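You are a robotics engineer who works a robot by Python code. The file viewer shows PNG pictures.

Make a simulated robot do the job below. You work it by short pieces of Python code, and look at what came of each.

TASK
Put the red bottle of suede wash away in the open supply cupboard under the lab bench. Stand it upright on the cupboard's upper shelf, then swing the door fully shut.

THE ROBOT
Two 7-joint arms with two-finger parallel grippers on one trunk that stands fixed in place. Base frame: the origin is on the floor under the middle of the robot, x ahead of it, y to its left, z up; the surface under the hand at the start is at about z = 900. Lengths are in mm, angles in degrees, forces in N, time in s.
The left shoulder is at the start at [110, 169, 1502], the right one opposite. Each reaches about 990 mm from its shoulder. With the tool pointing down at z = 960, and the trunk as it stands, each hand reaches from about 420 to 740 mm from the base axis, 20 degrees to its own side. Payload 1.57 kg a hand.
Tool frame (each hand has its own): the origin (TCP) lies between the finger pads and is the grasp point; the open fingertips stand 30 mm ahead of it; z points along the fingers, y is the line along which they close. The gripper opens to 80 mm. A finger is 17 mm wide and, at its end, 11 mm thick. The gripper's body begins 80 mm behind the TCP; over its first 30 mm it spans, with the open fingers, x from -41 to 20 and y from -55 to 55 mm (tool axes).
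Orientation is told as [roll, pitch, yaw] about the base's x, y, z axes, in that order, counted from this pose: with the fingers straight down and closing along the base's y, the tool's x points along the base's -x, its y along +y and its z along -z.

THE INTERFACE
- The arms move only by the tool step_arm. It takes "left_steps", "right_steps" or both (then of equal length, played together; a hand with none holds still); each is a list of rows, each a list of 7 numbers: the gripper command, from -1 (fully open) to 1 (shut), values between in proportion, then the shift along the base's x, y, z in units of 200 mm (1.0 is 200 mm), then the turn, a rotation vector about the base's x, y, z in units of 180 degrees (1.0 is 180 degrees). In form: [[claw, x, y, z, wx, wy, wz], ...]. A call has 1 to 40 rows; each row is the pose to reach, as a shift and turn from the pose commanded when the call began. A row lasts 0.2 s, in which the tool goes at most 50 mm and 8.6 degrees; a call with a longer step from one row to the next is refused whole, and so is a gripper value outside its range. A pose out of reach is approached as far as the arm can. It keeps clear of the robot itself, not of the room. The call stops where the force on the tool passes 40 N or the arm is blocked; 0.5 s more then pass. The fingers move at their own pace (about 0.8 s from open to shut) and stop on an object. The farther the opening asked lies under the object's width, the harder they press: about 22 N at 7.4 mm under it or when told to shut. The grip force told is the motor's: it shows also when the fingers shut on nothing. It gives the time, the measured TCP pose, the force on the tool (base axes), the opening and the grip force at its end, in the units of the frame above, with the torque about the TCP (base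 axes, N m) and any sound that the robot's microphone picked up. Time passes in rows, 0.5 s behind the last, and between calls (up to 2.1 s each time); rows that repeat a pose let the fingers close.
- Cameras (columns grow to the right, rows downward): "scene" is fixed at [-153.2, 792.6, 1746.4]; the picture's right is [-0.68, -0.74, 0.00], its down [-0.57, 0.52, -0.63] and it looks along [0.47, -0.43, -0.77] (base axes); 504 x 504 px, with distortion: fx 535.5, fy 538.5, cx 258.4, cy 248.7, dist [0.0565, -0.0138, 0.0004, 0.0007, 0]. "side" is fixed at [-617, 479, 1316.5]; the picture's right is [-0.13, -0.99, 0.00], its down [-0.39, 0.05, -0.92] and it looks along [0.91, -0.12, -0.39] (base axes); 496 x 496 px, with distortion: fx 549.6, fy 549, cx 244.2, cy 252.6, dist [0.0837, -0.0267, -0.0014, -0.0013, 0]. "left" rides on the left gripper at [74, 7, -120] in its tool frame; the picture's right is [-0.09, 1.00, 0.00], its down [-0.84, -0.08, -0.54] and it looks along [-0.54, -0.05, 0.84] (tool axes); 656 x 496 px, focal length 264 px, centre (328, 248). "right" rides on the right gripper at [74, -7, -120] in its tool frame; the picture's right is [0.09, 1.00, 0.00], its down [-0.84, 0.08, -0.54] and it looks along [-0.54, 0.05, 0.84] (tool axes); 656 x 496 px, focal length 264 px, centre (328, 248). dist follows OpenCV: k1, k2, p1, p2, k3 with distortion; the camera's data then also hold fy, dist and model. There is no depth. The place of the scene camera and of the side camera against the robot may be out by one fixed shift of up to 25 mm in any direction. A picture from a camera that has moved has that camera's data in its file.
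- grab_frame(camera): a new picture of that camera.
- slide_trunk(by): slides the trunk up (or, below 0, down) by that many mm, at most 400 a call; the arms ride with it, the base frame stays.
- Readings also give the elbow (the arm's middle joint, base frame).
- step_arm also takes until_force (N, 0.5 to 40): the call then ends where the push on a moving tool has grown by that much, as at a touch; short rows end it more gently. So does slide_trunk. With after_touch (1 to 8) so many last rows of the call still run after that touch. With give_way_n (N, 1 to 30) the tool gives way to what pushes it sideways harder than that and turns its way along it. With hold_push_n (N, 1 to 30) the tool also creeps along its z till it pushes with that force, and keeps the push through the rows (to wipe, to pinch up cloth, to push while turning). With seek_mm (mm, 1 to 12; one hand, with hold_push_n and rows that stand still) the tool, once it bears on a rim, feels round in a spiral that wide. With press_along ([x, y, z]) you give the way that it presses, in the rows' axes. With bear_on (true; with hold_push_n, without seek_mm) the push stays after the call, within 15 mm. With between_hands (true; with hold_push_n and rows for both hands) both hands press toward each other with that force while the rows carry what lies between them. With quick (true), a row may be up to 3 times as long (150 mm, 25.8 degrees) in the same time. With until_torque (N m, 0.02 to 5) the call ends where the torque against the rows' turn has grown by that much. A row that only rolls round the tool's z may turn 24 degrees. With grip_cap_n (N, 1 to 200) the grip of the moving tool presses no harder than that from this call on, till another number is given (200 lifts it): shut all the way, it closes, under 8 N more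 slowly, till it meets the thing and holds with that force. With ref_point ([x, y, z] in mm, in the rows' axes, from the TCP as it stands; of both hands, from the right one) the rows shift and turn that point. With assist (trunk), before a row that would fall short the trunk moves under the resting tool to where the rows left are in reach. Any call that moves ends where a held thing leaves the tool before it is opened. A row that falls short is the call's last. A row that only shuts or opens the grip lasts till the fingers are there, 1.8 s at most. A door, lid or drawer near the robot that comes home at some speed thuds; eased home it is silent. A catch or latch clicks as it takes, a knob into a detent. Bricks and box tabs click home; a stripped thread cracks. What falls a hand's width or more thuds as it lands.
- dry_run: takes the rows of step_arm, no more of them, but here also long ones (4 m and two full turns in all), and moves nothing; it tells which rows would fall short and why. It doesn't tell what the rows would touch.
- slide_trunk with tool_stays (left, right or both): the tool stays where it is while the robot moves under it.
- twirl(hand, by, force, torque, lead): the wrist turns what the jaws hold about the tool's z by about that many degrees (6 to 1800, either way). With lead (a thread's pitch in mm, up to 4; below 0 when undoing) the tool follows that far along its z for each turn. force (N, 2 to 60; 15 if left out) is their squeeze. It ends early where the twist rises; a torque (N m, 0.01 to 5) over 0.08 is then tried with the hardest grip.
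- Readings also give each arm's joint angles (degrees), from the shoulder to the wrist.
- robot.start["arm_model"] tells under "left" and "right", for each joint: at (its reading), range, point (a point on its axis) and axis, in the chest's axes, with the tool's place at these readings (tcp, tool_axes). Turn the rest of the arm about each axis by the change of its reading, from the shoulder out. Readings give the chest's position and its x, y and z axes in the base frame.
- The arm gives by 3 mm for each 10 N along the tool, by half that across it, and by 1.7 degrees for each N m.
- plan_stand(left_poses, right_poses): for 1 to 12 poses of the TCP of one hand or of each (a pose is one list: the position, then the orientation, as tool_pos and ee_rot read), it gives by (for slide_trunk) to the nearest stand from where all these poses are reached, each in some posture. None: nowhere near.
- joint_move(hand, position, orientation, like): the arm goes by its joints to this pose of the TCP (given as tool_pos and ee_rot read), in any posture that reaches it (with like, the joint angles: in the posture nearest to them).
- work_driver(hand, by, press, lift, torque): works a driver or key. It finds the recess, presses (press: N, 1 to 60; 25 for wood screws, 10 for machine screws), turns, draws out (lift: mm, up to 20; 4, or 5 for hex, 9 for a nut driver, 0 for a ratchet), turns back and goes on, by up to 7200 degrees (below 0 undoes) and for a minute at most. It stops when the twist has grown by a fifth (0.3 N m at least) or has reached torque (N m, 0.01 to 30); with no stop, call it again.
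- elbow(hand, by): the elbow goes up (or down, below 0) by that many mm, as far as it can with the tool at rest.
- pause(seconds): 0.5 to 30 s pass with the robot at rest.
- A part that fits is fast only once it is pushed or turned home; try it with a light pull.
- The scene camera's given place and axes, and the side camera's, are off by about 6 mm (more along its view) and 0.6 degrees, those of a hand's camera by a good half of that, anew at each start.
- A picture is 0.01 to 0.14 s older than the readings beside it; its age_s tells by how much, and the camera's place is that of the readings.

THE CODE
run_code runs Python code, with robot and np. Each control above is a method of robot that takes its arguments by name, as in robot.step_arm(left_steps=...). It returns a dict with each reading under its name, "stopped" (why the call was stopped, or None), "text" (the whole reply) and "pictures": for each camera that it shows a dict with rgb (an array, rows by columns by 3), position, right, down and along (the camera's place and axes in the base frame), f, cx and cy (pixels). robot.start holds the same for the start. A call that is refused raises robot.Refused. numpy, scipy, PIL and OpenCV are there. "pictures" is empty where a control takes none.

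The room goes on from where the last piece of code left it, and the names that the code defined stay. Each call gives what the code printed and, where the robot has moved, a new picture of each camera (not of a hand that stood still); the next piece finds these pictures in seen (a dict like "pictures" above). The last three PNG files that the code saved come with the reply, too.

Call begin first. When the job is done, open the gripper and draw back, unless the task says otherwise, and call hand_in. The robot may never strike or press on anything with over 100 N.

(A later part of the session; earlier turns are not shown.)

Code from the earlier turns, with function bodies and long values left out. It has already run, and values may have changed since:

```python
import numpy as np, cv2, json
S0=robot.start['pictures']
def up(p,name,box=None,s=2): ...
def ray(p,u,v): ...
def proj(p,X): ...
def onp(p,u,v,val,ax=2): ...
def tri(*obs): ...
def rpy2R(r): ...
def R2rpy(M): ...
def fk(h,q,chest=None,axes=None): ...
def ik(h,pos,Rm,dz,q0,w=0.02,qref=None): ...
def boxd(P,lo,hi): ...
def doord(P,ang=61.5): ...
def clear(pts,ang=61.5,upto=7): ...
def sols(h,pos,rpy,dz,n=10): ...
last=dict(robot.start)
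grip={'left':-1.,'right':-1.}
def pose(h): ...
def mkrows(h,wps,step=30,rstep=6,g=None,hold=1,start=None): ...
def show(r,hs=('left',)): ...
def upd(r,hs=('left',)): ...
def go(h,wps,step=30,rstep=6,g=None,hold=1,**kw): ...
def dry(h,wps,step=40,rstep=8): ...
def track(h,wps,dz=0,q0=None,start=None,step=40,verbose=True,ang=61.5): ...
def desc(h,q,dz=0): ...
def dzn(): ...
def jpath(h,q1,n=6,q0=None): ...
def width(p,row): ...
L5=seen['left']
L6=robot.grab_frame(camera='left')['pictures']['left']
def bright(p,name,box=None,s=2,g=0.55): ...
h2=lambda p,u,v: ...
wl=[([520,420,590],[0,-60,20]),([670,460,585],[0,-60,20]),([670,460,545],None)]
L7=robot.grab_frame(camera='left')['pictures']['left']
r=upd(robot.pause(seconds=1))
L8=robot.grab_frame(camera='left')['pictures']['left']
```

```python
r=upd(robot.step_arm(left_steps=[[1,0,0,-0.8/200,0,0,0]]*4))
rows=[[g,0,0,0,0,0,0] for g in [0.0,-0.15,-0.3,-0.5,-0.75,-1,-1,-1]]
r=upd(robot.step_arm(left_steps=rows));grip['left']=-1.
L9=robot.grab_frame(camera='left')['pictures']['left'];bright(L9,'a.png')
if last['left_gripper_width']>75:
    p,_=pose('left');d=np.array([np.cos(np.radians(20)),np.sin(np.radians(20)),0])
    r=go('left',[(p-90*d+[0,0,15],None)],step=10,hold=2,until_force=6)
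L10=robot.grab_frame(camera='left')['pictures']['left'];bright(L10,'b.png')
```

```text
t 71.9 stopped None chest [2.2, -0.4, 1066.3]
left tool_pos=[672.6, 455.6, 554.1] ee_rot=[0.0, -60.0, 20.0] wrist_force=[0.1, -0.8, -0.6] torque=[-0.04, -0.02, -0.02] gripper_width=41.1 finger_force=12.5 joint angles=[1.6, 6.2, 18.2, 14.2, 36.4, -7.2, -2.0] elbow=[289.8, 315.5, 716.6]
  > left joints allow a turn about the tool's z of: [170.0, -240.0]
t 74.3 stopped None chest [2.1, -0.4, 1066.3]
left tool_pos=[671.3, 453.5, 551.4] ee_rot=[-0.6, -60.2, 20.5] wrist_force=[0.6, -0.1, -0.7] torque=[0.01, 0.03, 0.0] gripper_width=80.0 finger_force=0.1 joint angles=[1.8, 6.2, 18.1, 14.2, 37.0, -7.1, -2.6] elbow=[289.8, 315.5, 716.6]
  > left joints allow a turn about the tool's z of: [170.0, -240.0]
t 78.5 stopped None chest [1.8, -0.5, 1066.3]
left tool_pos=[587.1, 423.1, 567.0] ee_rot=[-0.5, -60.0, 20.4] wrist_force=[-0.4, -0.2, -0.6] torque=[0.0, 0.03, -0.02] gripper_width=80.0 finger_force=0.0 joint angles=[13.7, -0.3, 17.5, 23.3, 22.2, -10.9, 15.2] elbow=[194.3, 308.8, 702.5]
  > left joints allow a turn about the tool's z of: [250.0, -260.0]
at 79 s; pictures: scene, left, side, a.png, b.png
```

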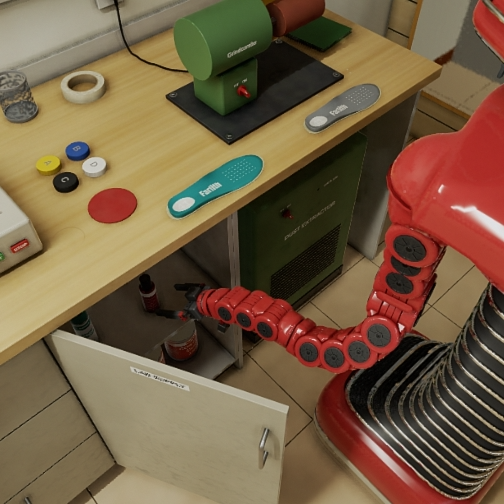

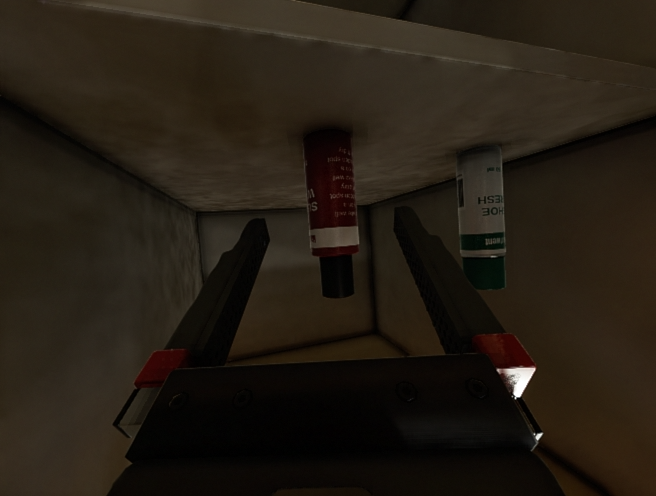

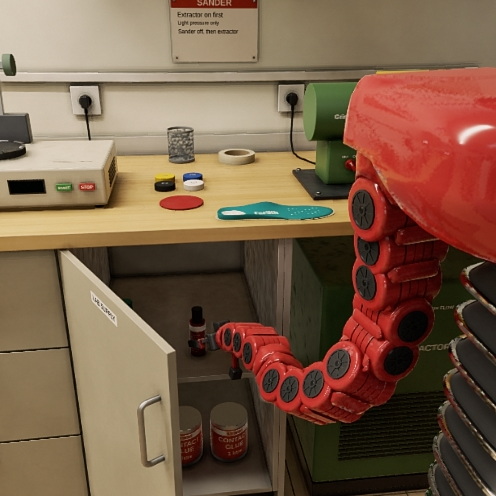

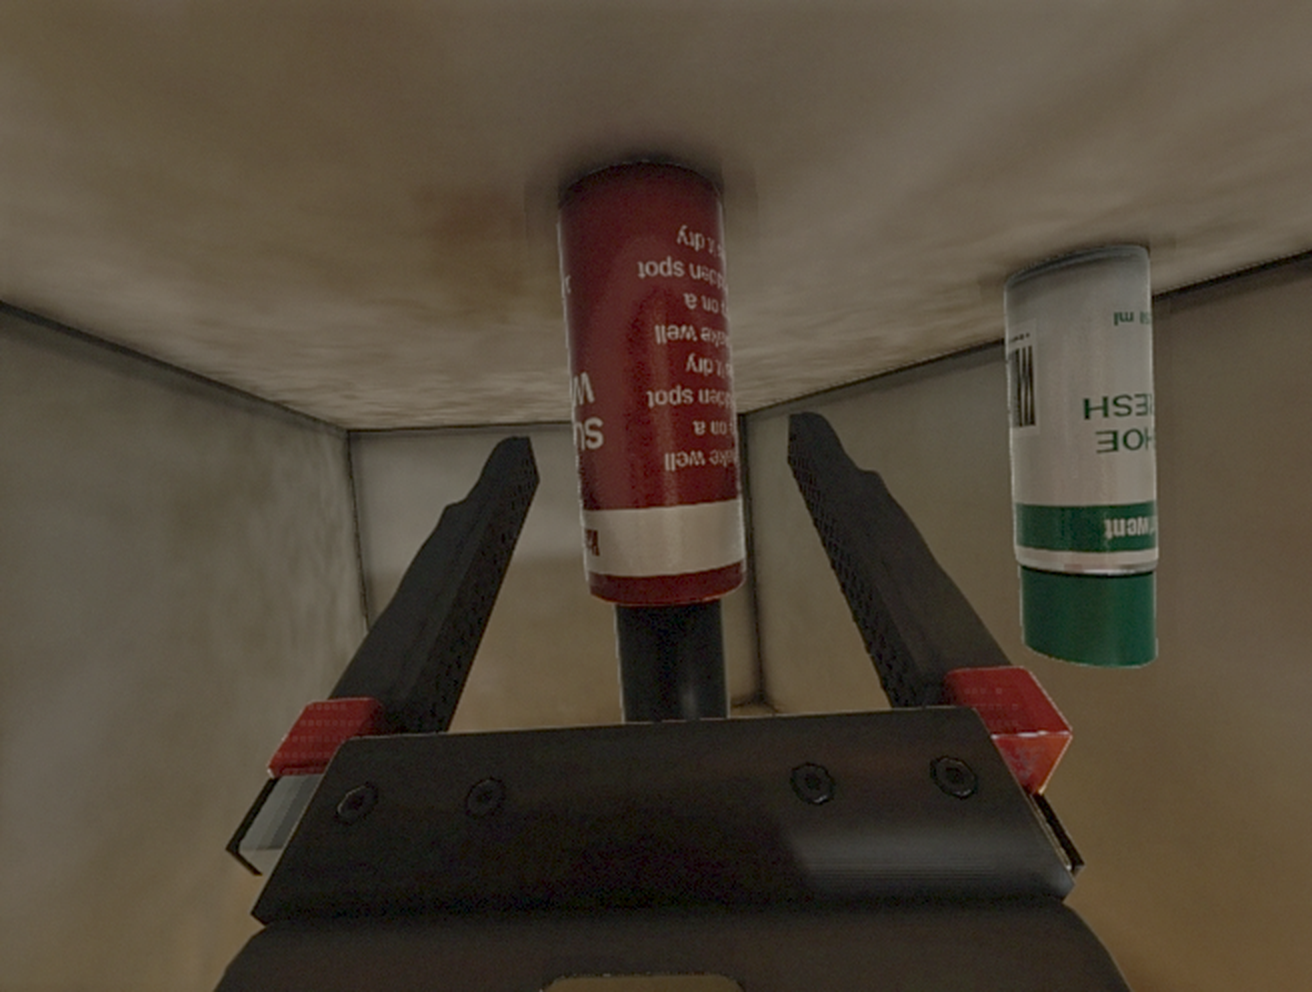

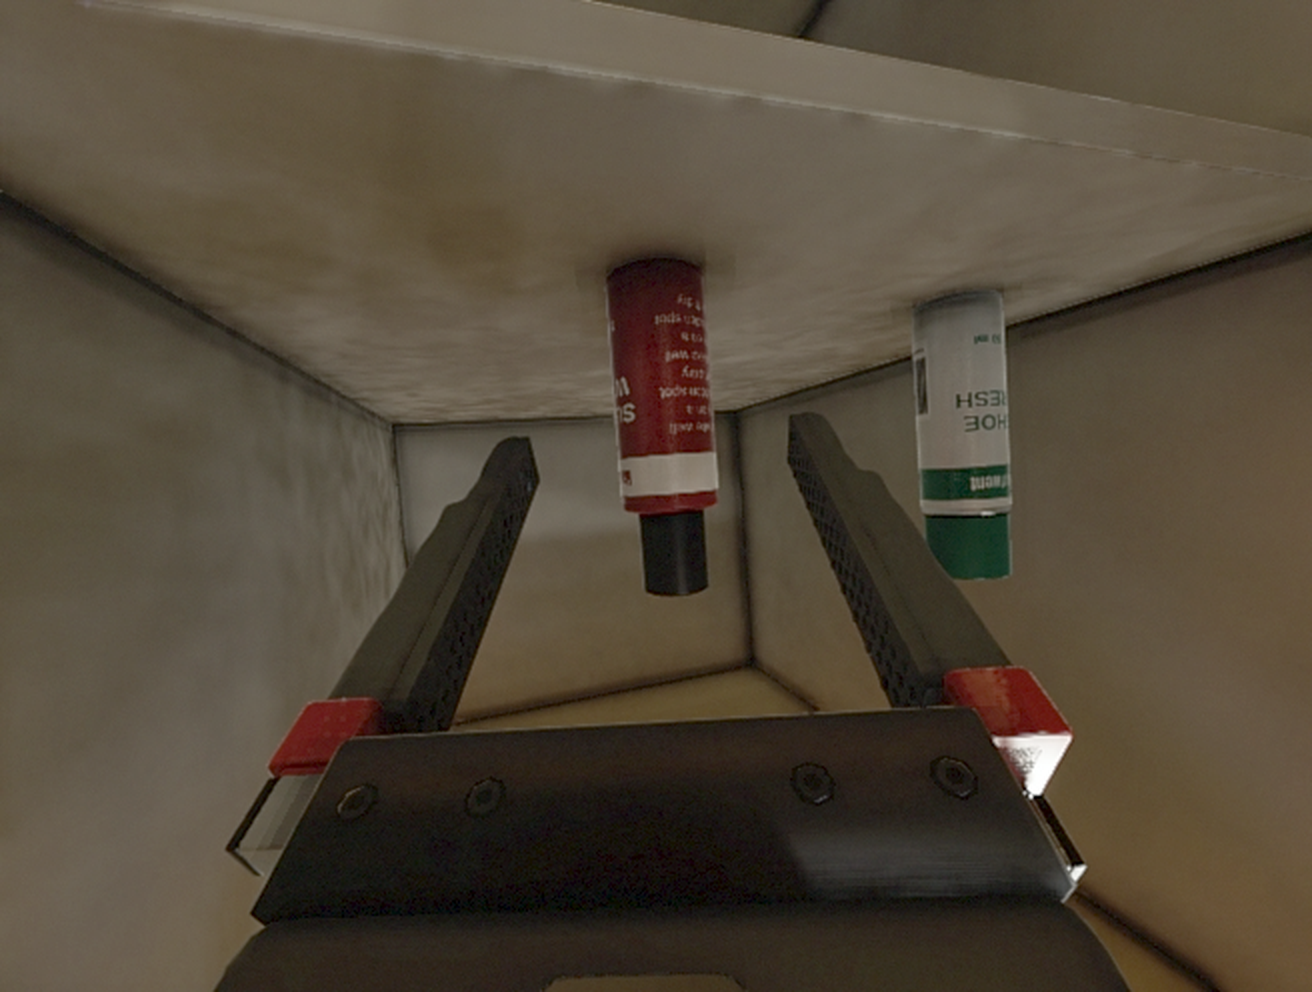

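```python
r=go('left',[([520,405,590],[0,-60,20]),([425,385,600],[0,-60,20])],step=20,hold=2)
L11=robot.grab_frame(camera='left')['pictures']['left'];bright(L11,'a.png')
if not r['stopped'] and last['left_tool_pos'][0]<435:
    r=upd(robot.slide_trunk(by=390,until_force=10),('left','right'))
```

```text
t 81.0 stopped None chest [1.7, -0.7, 1067.3]
left tool_pos=[426.2, 387.2, 602.9] ee_rot=[0.4, -59.7, 19.6] wrist_force=[-0.2, -1.0, -0.3] torque=[0.01, -0.03, 0.0] gripper_width=80.0 finger_force=0.0 joint angles=[45.9, -8.9, 30.4, 33.4, 32.2, -10.2, 22.0] elbow=[31.8, 280.7, 742.1]
  > left joints allow a turn about the tool's z of: [210.0, -260.0]
t 105.9 stopped None chest [1.5, -0.8, 1455.1]
left tool_pos=[426.3, 386.1, 991.6] ee_rot=[0.3, -59.8, 19.6] wrist_force=[0.3, -0.3, -1.0] torque=[0.0, -0.01, 0.0] gripper_width=80.0 finger_force=0.0 joint angles=[46.8, -8.9, 30.4, 33.6, 33.1, -10.3, 21.1] elbow=[30.0, 279.1, 1137.3]
right tool_pos=[345.6, -657.2, 1265.3] ee_rot=[4.8, 0.4, -89.6] wrist_force=[-0.1, -0.4, 0.6] torque=[0.02, 0.01, 0.01] gripper_width=79.5 finger_force=0.0 joint angles=[117.3, 34.7, -31.9, 6.4, 19.0, -39.3, 45.2] elbow=[189.0, -520.6, 1475.2]
at 106 s; pictures: scene, right, left, side, a.png
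```

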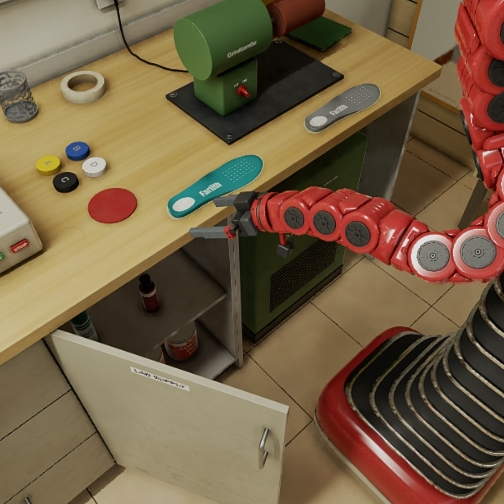

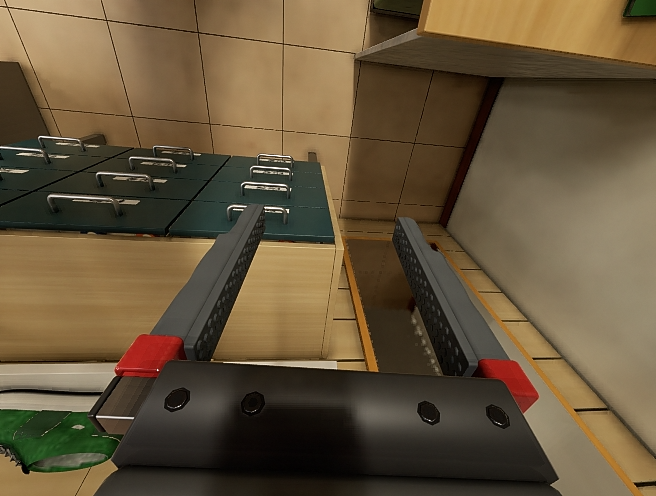

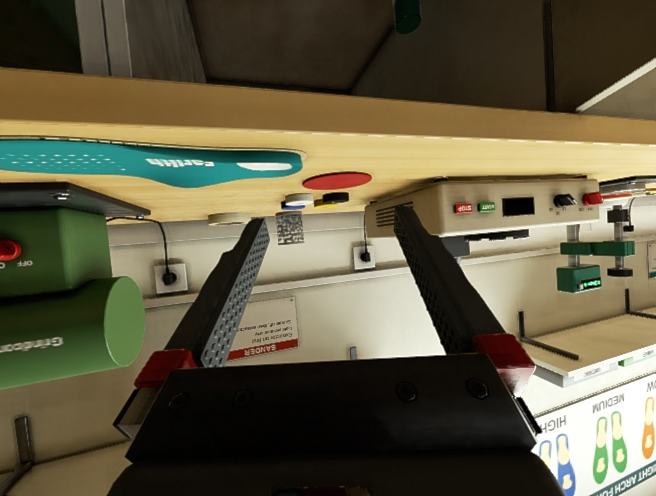

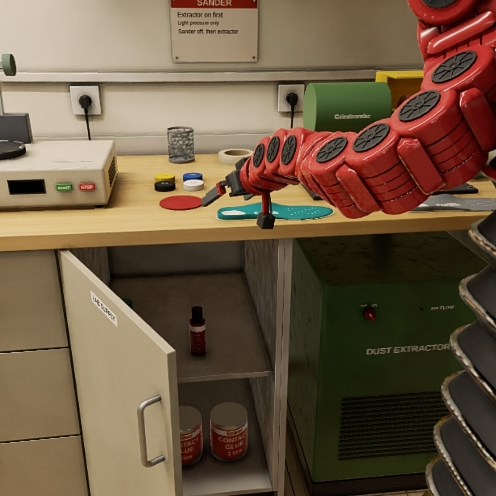

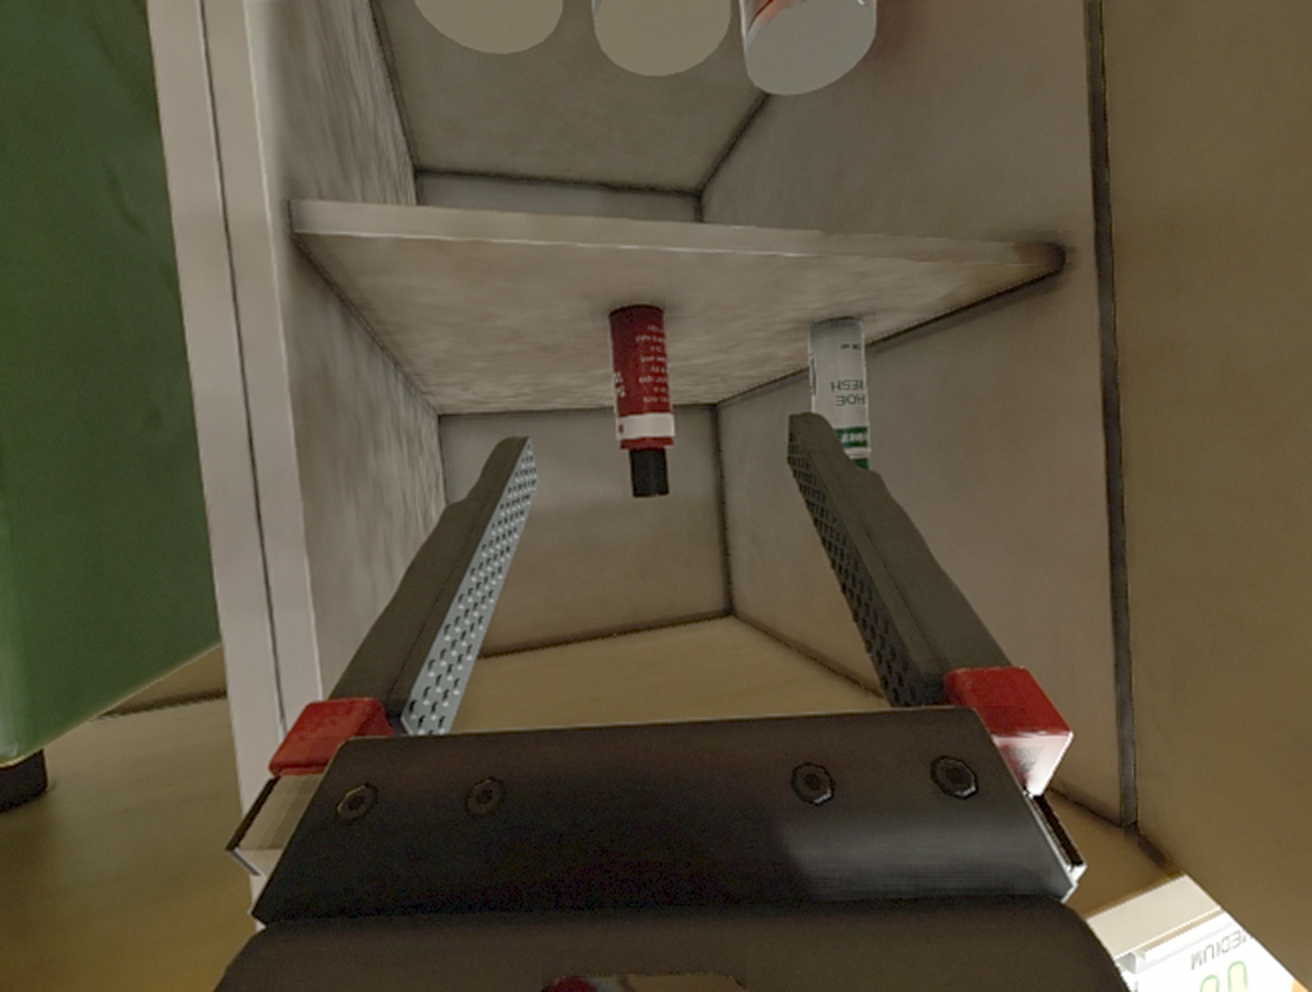

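```python
L=S0['left']
for z in [858]:
    a=onp(*h2(L,802,2),z);b=onp(*h2(L,898,266),z);c=onp(*h2(L,777,2),z);d=onp(*h2(L,882,266),z)
    print('outer',a,b,'inner',c,d,'angle',np.degrees(np.arctan2(b[0]-a[0],b[1]-a[1])))
HG=np.array([534.,731.])
def doorpose(ang,off,tilt,yaw=None,r=370,z=790,th=18):
    u=np.array([-np.sin(np.radians(ang)),-np.cos(np.radians(ang))]);n=np.array([-np.cos(np.radians(ang)),np.sin(np.radians(ang))])
    tip=np.r_[HG+u*r+n*(th+off),z]
    o=[0,-tilt,-ang if yaw is None else yaw]
    return tip-30*rpy2R(o)[:,2],o
def tl(a): return 55-(55-22)*a/61.
arc=[doorpose(a,5,tl(a),yaw=-a*0.8) for a in np.linspace(61,0,8)]
p0,o0=doorpose(61,55,22,yaw=-49)
app=[([380,500,1000],[0,-40,5]),([230,600,985],[0,-22,-25]),([p0[0],p0[1],960],o0),(p0,o0)]
track('left',app+arc,dz=dzn())
r=dry('left',app+arc)
```

```text
outer [327.22 639.22 858.  ] [505.53 731.08 858.  ] inner [325.62 622.06 858.  ] [504.26 717.35 858.  ] angle 62.744738361882455
[ 380.  500. 1000.] [0, -40, 5] err 0.1 0.1 [ 40.   2.  35.  29.  81. -21. -11.] elb [  61.  450. 1214.] wr [ 242.  488. 1165.] {'bench': 310, 'rwall': 432, 'door': 273, 'shelf': 713}
[230. 600. 985.] [0, -22, -25] err 0.1 0.0 [ 55.   8.  30.  20.  78. -36. -84.] elb [  48.  479. 1211.] wr [ 157.  634. 1184.] {'bench': 396, 'rwall': 579, 'door': 272, 'shelf': 769}
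[167.63 623.95 960.  ] [0, -22, -49] err 0.0 0.0 [  61.   12.   24.   15.   55.  -39. -127.] elb [  68.  505. 1209.] wr [ 115.  685. 1159.] {'bench': 424, 'rwall': 597, 'door': 267, 'shelf': 774}
[167.63 623.95 817.82] [0, -22, -49] err 36.4 36.4 [  80.   14.    5.    8.   22.  -29. -140.] elb [  93.  510. 1173.] wr [ 117.  649. 1042.] {'bench': 380, 'rwall': 569, 'door': 149, 'shelf': 679}
[191.84 580.19 817.82] [0, np.float64(-22.0), np.float64(-48.800000000000004)] err 23.1 10.3 [  78.   13.    5.    8.   23.  -29. -138.] elb [ 107.  501. 1161.] wr [ 139.  631. 1025.] {'bench': 354, 'rwall': 536, 'door': 120, 'shelf': 652}
[217.18 531.85 816.8 ] [0, np.float64(-26.714285714285715), np.float64(-41.82857142857143)] err 0.5 0.1 [  85.   14.    0.    3.   22.  -24. -138.] elb [ 104.  513. 1176.] wr [ 145.  596. 1009.] {'bench': 340, 'rwall': 501, 'door': 95, 'shelf': 634}
[249.47 487.72 815.6 ] [0, np.float64(-31.428571428571427), np.float64(-34.857142857142854)] err 0.0 0.0 [  91.   14.   -4.   -0.   25.  -20. -136.] elb [  98.  508. 1176.] wr [157. 552. 999.] {'bench': 321, 'rwall': 459, 'door': 86, 'shelf': 617}
[288.02 448.81 814.23] [0, np.float64(-36.14285714285714), np.float64(-27.88571428571429)] err 0.0 0.0 [  96.   13.   -7.   -2.   29.  -17. -135.] elb [  98.  489. 1162.] wr [176. 508. 988.] {'bench': 296, 'rwall': 414, 'door': 97, 'shelf': 596}
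[331.99 415.99 812.69] [0, np.float64(-40.857142857142854), np.float64(-20.914285714285718)] err 0.0 0.0 [  98.   10.   -9.   -1.   33.  -16. -135.] elb [ 103.  460. 1140.] wr [201. 466. 975.] {'bench': 265, 'rwall': 367, 'door': 127, 'shelf': 570}
[380.44 390.04 811.  ] [0, np.float64(-45.57142857142857), np.float64(-13.942857142857145)] err 0.0 0.0 [  98.    8.  -10.    0.   39.  -15. -136.] elb [ 118.  420. 1116.] wr [231. 427. 962.] {'bench': 229, 'rwall': 317, 'door': 161, 'shelf': 541}
[432.3  371.56 809.17] [0, np.float64(-50.28571428571428), np.float64(-6.971428571428579)] err 0.0 0.0 [  90.    4.   -9.    4.   50.  -15. -134.] elb [ 145.  369. 1092.] wr [268. 392. 947.] {'bench': 187, 'rwall': 265, 'door': 195, 'shelf': 510}
[486.43 361.   807.21] [0, np.float64(-55.0), np.float64(-0.0)] err 0.4 0.4 [  54.    3.    0.    4.  108.  -15. -152.] elb [ 185.  337. 1075.] wr [310. 361. 931.] {'bench': 142, 'rwall': 212, 'door': 229, 'shelf': 478}
left hand would fall short: row 17, 18 (row 17: the arm can't take that pose from this posture; short by 37.0 mm and 0.0 degrees; another posture of the arm reaches the last pose; with assist the robot looks for a place from which the rows are in reach)
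at 106 s; pictures: scene, side
```

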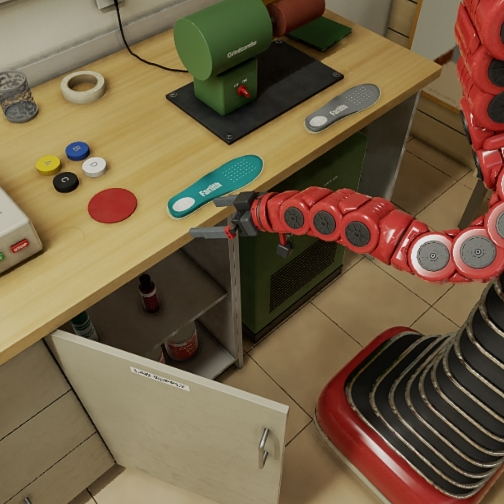

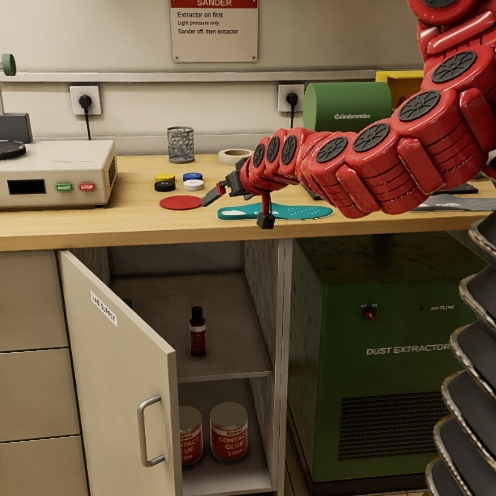

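```python
def tl(a): return 55-(55-20)*a/62.7
p0,o0=doorpose(62.7,45,20,yaw=-45)
app=[([380,500,1000],[0,-40,5]),([240,590,985],[0,-22,-25]),([p0[0],p0[1],965],o0)]
q=track('left',app,dz=dzn())
arc=[doorpose(a,5,tl(a),yaw=-a*45/62.7) for a in np.linspace(62.7,0,8)]
track('left',[(p0,o0)]+arc,dz=dzn()-125,q0=q,start=(np.array([p0[0],p0[1],840]),rpy2R(o0)))
r=dry('left',app)
if 'every row' in r['text']:
    r=go('left',app,step=25,rstep=5,g=1.,hold=3)
```

```text
[ 380.  500. 1000.] [0, -40, 5] err 0.1 0.1 [ 40.   2.  35.  29.  81. -21. -11.] elb [  61.  450. 1214.] wr [ 242.  488. 1165.] {'bench': 310, 'rwall': 432, 'door': 273, 'shelf': 713}
[240. 590. 985.] [0, -22, -25] err 0.0 0.0 [ 54.   8.  30.  20.  80. -36. -80.] elb [  48.  476. 1211.] wr [ 167.  624. 1184.] {'bench': 388, 'rwall': 567, 'door': 270, 'shelf': 764}
[169.06 624.54 965.  ] [0, -20, -45] err 0.0 0.0 [  60.   11.   25.   16.   59.  -39. -119.] elb [  59.  498. 1207.] wr [ 117.  677. 1167.] {'bench': 425, 'rwall': 595, 'door': 271, 'shelf': 779}
[169.06 624.54 818.19] [0, -20, -45] err 0.0 0.0 [  61.   11.   23.   15.   54.  -38. -123.] elb [  67.  499. 1073.] wr [ 117.  677. 1020.] {'bench': 375, 'rwall': 511, 'door': 148, 'shelf': 663}
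[187.41 588.99 818.19] [0, np.float64(-20.0), np.float64(-45.0)] err 0.0 0.0 [  59.    9.   26.   18.   66.  -38. -111.] elb [  50.  475. 1063.] wr [ 135.  641. 1020.] {'bench': 357, 'rwall': 504, 'door': 122, 'shelf': 651}
[212.13 538.63 817.19] [0, np.float64(-24.999999999999996), np.float64(-38.57142857142857)] err 0.0 0.0 [ 60.   6.  27.  21.  78. -36. -95.] elb [  24.  448. 1051.] wr [ 141.  595. 1012.] {'bench': 345, 'rwall': 506, 'door': 98, 'shelf': 639}
[244.33 492.58 815.98] [0, np.float64(-29.999999999999996), np.float64(-32.142857142857146)] err 0.0 0.0 [ 60.   4.  26.  24.  84. -34. -81.] elb [  12.  426. 1039.] wr [ 153.  550. 1002.] {'bench': 326, 'rwall': 463, 'door': 89, 'shelf': 622}
[283.27 451.94 814.57] [0, np.float64(-35.0), np.float64(-25.71428571428571)] err 0.0 0.0 [ 59.   2.  25.  26.  85. -31. -68.] elb [  12.  406. 1024.] wr [172. 505. 991.] {'bench': 301, 'rwall': 417, 'door': 98, 'shelf': 600}
[328.05 417.72 812.98] [0, np.float64(-40.0), np.float64(-19.285714285714285)] err 0.0 0.0 [ 56.   0.  23.  28.  81. -28. -56.] elb [  24.  387. 1006.] wr [198. 463. 978.] {'bench': 269, 'rwall': 369, 'door': 128, 'shelf': 573}
[377.62 390.73 811.21] [0, np.float64(-45.0), np.float64(-12.85714285714286)] err 0.0 0.0 [ 50.  -1.  19.  29.  72. -25. -44.] elb [ 48. 366. 985.] wr [229. 425. 963.] {'bench': 231, 'rwall': 318, 'door': 163, 'shelf': 544}
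[430.84 371.67 809.28] [0, np.float64(-50.0), np.float64(-6.428571428571427)] err 0.0 0.0 [ 44.  -2.  14.  30.  58. -23. -36.] elb [ 83. 338. 963.] wr [267. 390. 948.] {'bench': 188, 'rwall': 266, 'door': 184, 'shelf': 511}
[486.43 361.   807.21] [0, np.float64(-55.0), np.float64(-0.0)] err 0.0 0.0 [ 38.  -2.   8.  29.  44. -21. -31.] elb [127. 306. 947.] wr [310. 361. 931.] {'bench': 142, 'rwall': 212, 'door': 212, 'shelf': 478}
every row is in reach
t 110.0 stopped None chest [2.8, -0.8, 1458.8]
left tool_pos=[169.7, 624.7, 966.0] ee_rot=[0.0, -19.9, -44.9] wrist_force=[-0.7, 0.4, 0.1] torque=[0.01, 0.03, 0.0] gripper_width=0.0 finger_force=13.1 joint angles=[55.1, 14.6, 26.4, 11.1, 50.8, -37.9, -131.0] elbow=[94.1, 488.6, 1223.6]
  > left joints allow a turn about the tool's z of: [40.0, -320.0]
at 110 s; pictures: scene, left, side
```

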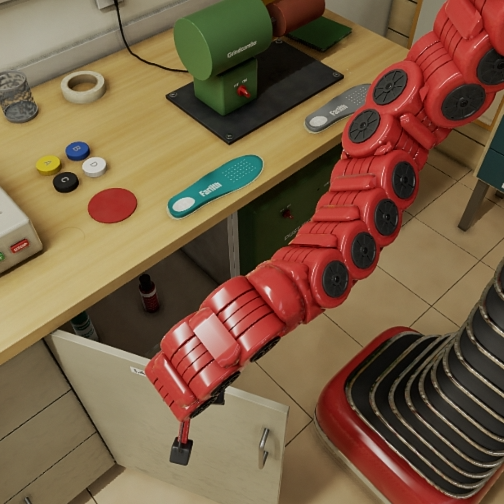

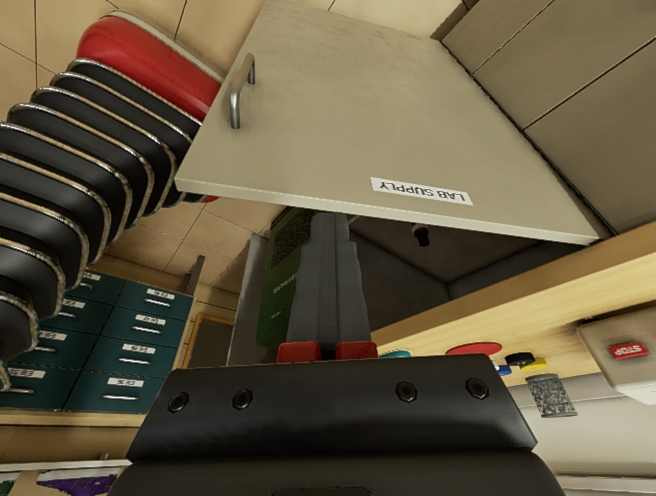

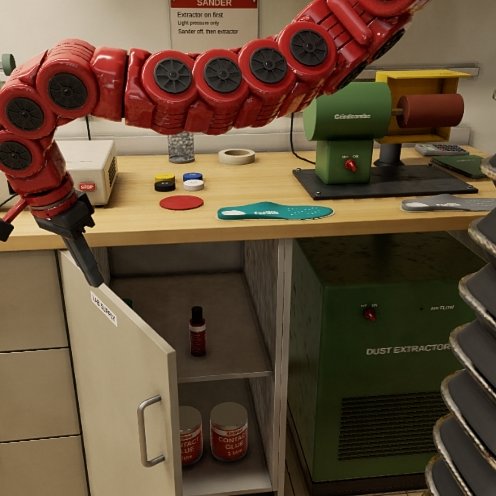

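```python
L12=seen['left']
E=[onp(L12,u,v,858) for u,v in [(175,178.5),(380,207),(599,237)]]
print(E)
u=E[0]-E[2];print('len',np.linalg.norm(u),'ang',np.degrees(np.arctan2(-u[0],-u[1])))
u=u[:2]/np.linalg.norm(u[:2]);n=np.array([u[1],-u[0]])
p,Rm=pose('left');tip=p+30*Rm[:,2]
gap=(tip[:2]-E[1][:2])@n;print('n',n,'tip',tip,'gap',gap,'from free edge',(E[0][:2]-tip[:2])@u)
if gap>28:
    r=upd(robot.slide_trunk(by=-145,until_force=6),('left','right'))
```

```text
[array([ 92.87, 507.88, 858.  ]), array([263.81, 599.13, 858.  ]), array([514.13, 733.56, 858.  ])]
len 477.9009322486318 ang 61.82112882065665
n [-0.47  0.88] tip [176.93 617.49 937.79] gap 57.21122683006029 from free edge 125.86199438572083
t 119.5 stopped None chest [1.3, -0.6, 1311.2]
left tool_pos=[169.0, 625.4, 819.8] ee_rot=[0.0, -19.8, -44.9] wrist_force=[0.5, 0.1, -0.1] torque=[-0.01, -0.02, -0.02] gripper_width=0.0 finger_force=13.3 joint angles=[52.1, 14.8, 28.0, 10.2, 51.5, -37.6, -132.4] elbow=[95.5, 491.6, 1085.1]
right tool_pos=[346.0, -656.2, 1123.4] ee_rot=[4.8, 0.4, -89.6] wrist_force=[0.2, 0.5, 0.0] torque=[-0.02, -0.01, 0.0] gripper_width=79.5 finger_force=0.1 joint angles=[117.3, 34.8, -31.9, 6.3, 19.2, -39.2, 45.2] elbow=[190.1, -522.4, 1334.6]
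at 120 s; pictures: scene, right, left, side
```

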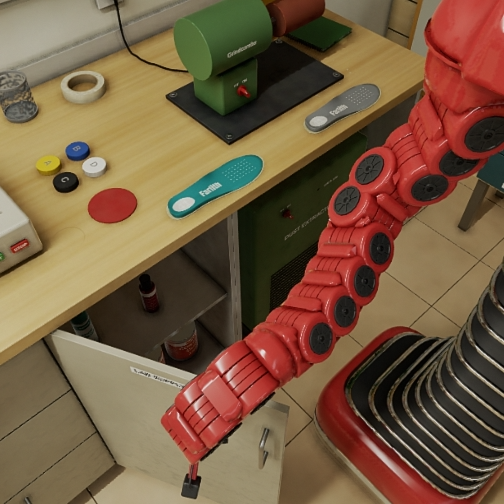

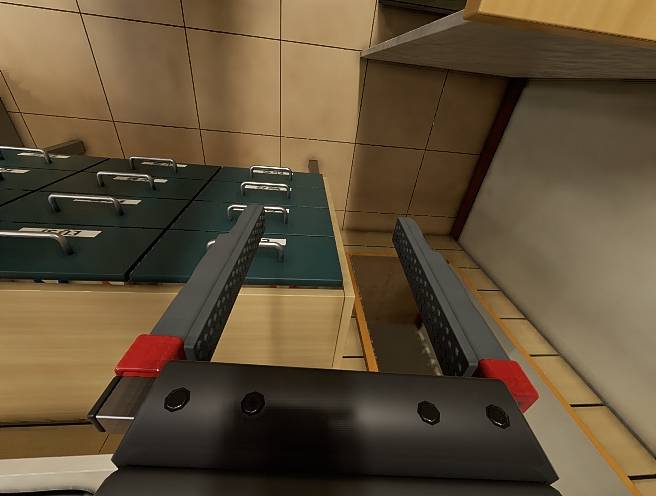

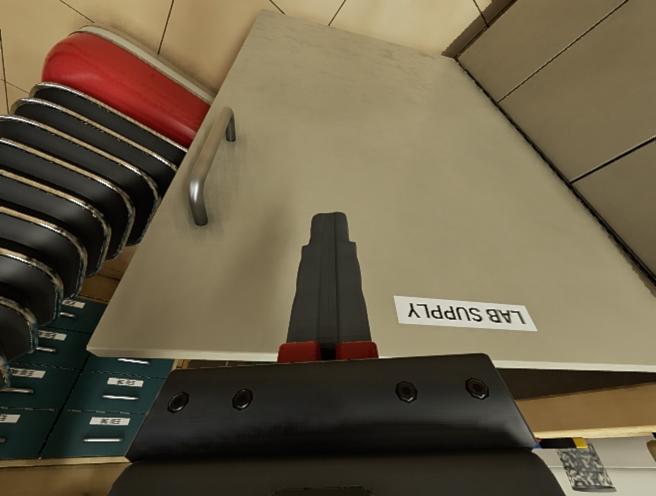

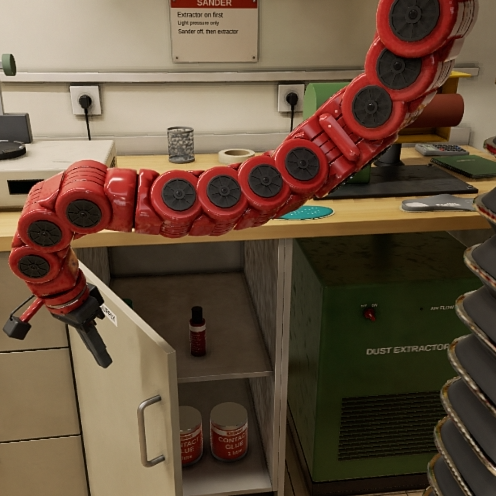

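```python
def arcw(a0,a1,n,off=5): return [doorpose(a,off,tl(max(a,0)),yaw=-max(a,0)*45/62.7) for a in np.linspace(a0,a1,n)]
w=arcw(62,35,10)
r=dry('left',w+arcw(32,-1,10))
r=dry('left',w)
if 'every row' in r['text']:
    r=go('left',w,step=12,rstep=3,hold=2,until_force=12)
```

```text
every row is in reach
every row is in reach
t 128.7 stopped None chest [1.2, -1.2, 1310.5]
left tool_pos=[287.6, 447.2, 815.3] ee_rot=[0.1, -35.8, -25.2] wrist_force=[1.0, -0.3, 0.7] torque=[-0.01, 0.01, 0.02] gripper_width=0.0 finger_force=13.0 joint angles=[67.4, 1.6, 28.4, 26.1, 94.1, -31.5, -74.9] elbow=[19.7, 369.4, 1016.0]
  > left joints allow a turn about the tool's z of: [90.0, -250.0]
at 129 s; pictures: scene, left, side
```

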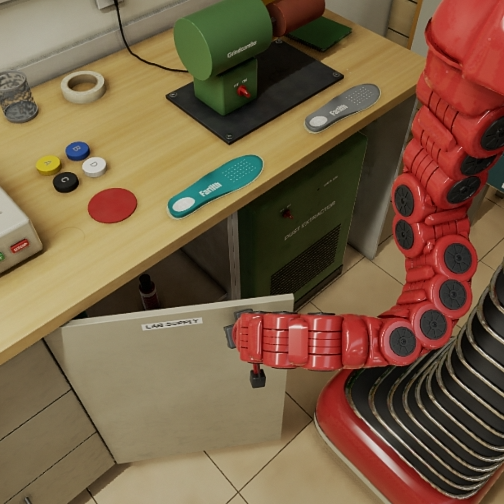

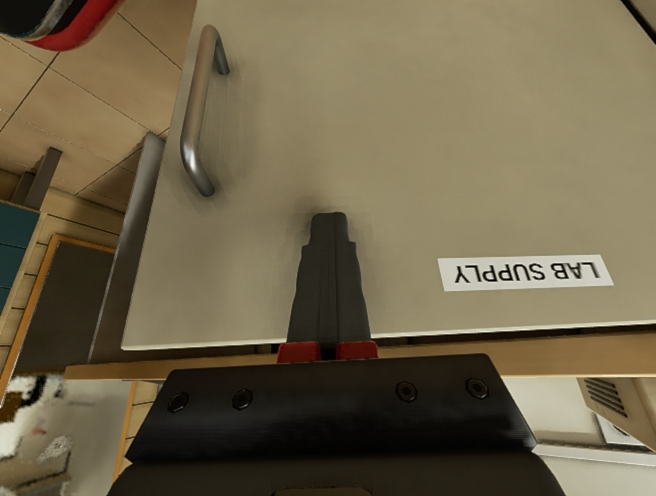

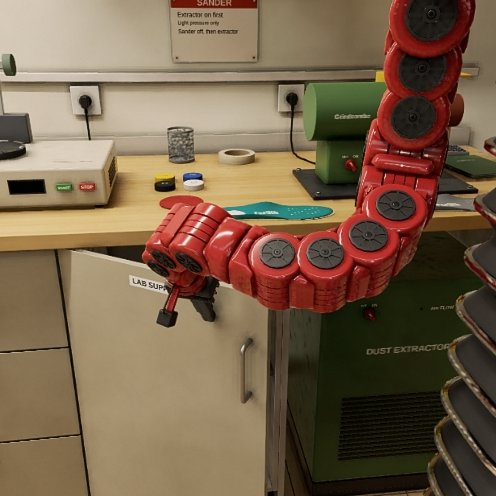

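```python
r=go('left',arcw(32,6,10),step=12,rstep=3,hold=2,until_force=10)
```

```text
t 136.6 stopped None chest [0.2, -0.5, 1312.6]
left tool_pos=[447.7, 367.0, 807.7] ee_rot=[-0.1, -51.4, -4.6] wrist_force=[0.3, -0.1, 0.1] torque=[-0.01, 0.01, 0.01] gripper_width=0.0 finger_force=13.5 joint angles=[44.8, -4.3, 23.2, 29.0, 75.6, -17.4, -40.1] elbow=[74.3, 311.3, 967.4]
  > left joints allow a turn about the tool's z of: [130.0, -280.0]
at 137 s; pictures: scene, left, side
```

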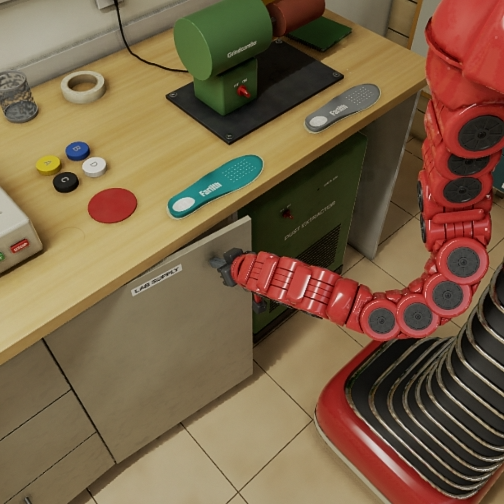

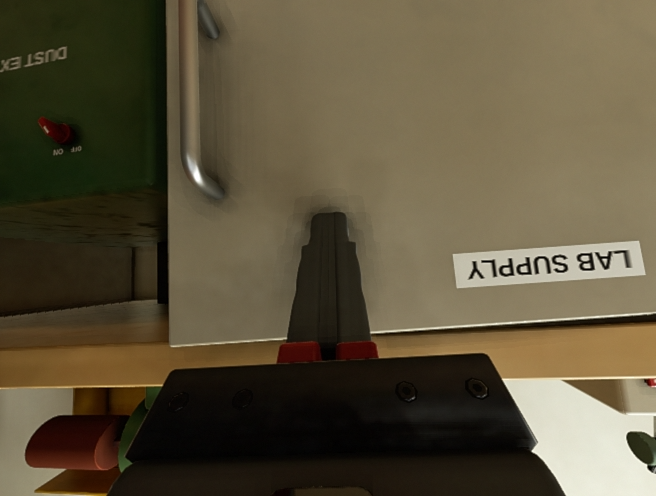

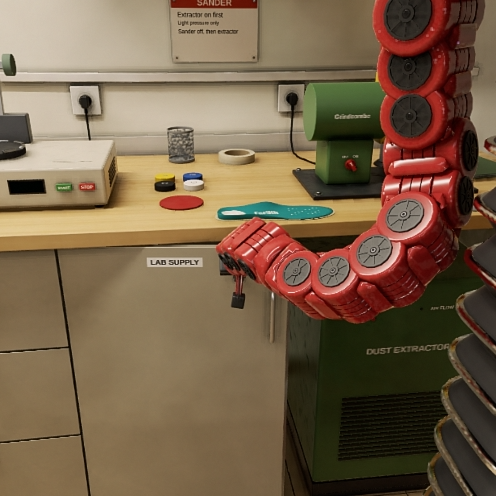

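```python
r=go('left',[([505,361,803],[0,-57,0])],step=1.6,rstep=3,hold=1,until_force=8)
r=upd(robot.pause(seconds=0.8))
```

```text
t 144.0 stopped stopped in row 34 (left hand): the force on the tool changed by as much as was asked; the commanded pose now lies on the row's line, as far along as the tool got chest [0.0, -0.6, 1312.6]
left tool_pos=[493.6, 363.3, 803.6] ee_rot=[-0.2, -56.2, -0.4] wrist_force=[0.0, 0.1, -0.1] torque=[-0.01, 0.02, 0.04] gripper_width=0.0 finger_force=13.5 joint angles=[35.1, -3.9, 18.6, 27.5, 65.1, -14.8, -35.0] elbow=[102.1, 300.0, 943.3]
  > left joints allow a turn about the tool's z of: [170.0, -280.0]
  > heard: click
  > stopped in row 34 (left hand): the force on the tool changed by as much as was asked; the commanded pose now lies on the row's line, as far along as the tool got
t 144.8 stopped None chest [0.0, -0.6, 1312.6]
left tool_pos=[493.6, 363.8, 803.6] ee_rot=[-0.1, -56.5, -0.2] wrist_force=[-1.6, -0.9, -0.1] torque=[0.01, 0.02, -0.05] gripper_width=0.0 finger_force=12.9 joint angles=[35.0, -4.0, 18.5, 27.5, 65.0, -14.5, -35.1] elbow=[102.8, 296.0, 944.8]
at 145 s; pictures: scene, left, side
```

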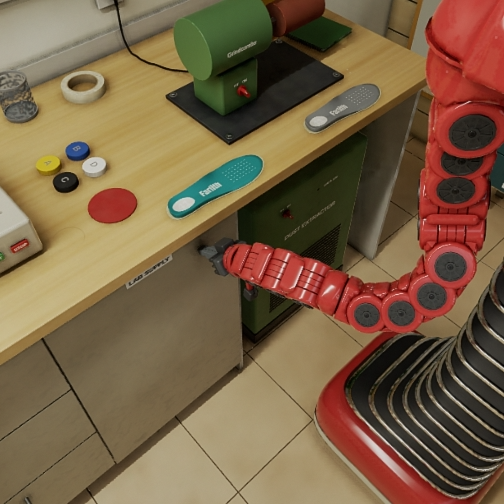

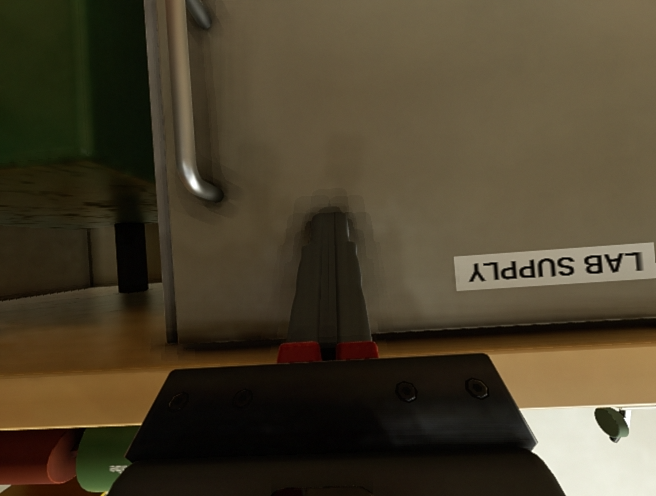

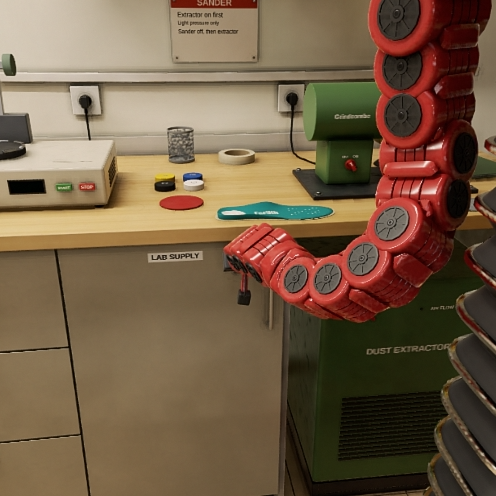

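```python
r=go('left',[([410,375,815],[0,-55,0])],step=15,hold=1)
w=[([370,450,900],[0,-35,5]),([370,480,980],[0,-25,10])]
r=dry('left',w)
if 'every row' in r['text']:
    r=go('left',w,step=20,rstep=4,g=-1.,hold=3)
r=upd(robot.pause(seconds=2),('left','right'))
L13=robot.grab_frame(camera='left')['pictures']['left'];bright(L13,'a.png',g=0.8)
up(robot.grab_frame(camera='scene')['pictures']['scene'],'b.png',s=2.5)
up(robot.grab_frame(camera='side')['pictures']['side'],'c.png',s=2.5)
```

```text
t 146.5 stopped None chest [0.1, -0.5, 1312.6]
left tool_pos=[411.6, 372.9, 816.0] ee_rot=[-0.3, -55.0, 0.4] wrist_force=[-0.1, 0.6, -0.3] torque=[0.04, 0.03, -0.03] gripper_width=0.0 finger_force=13.7 joint angles=[53.1, -6.3, 26.1, 30.0, 83.5, -15.1, -44.3] elbow=[32.0, 286.3, 971.9]
  > left joints allow a turn about the tool's z of: [130.0, -280.0]
every row is in reach
t 149.6 stopped None chest [2.0, -0.3, 1312.8]
left tool_pos=[369.7, 479.6, 979.3] ee_rot=[-0.2, -25.1, 10.1] wrist_force=[-0.2, 0.5, 0.3] torque=[-0.03, 0.0, 0.04] gripper_width=79.8 finger_force=0.1 joint angles=[66.1, 9.5, 29.9, 34.3, 93.7, -35.1, 0.5] elbow=[86.3, 434.4, 1125.4]
  > left joints allow a turn about the tool's z of: [170.0, -170.0]
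t 151.6 stopped None chest [2.1, -0.3, 1312.8]
left tool_pos=[370.2, 479.8, 979.4] ee_rot=[-0.2, -25.1, 10.1] wrist_force=[0.6, -0.1, -0.7] torque=[0.01, 0.01, 0.02] gripper_width=79.8 finger_force=0.0 joint angles=[66.0, 9.5, 29.9, 34.3, 93.7, -35.1, 0.5] elbow=[88.1, 434.7, 1128.3]
right tool_pos=[346.6, -655.6, 1122.7] ee_rot=[4.7, 0.4, -89.6] wrist_force=[-0.3, 0.2, -0.4] torque=[-0.03, 0.01, 0.01] gripper_width=79.5 finger_force=0.1 joint angles=[117.4, 34.6, -32.0, 6.4, 18.8, -39.2, 45.2] elbow=[191.0, -520.6, 1331.5]
at 152 s; pictures: scene, left, side, a.png, b.png, c.png
```

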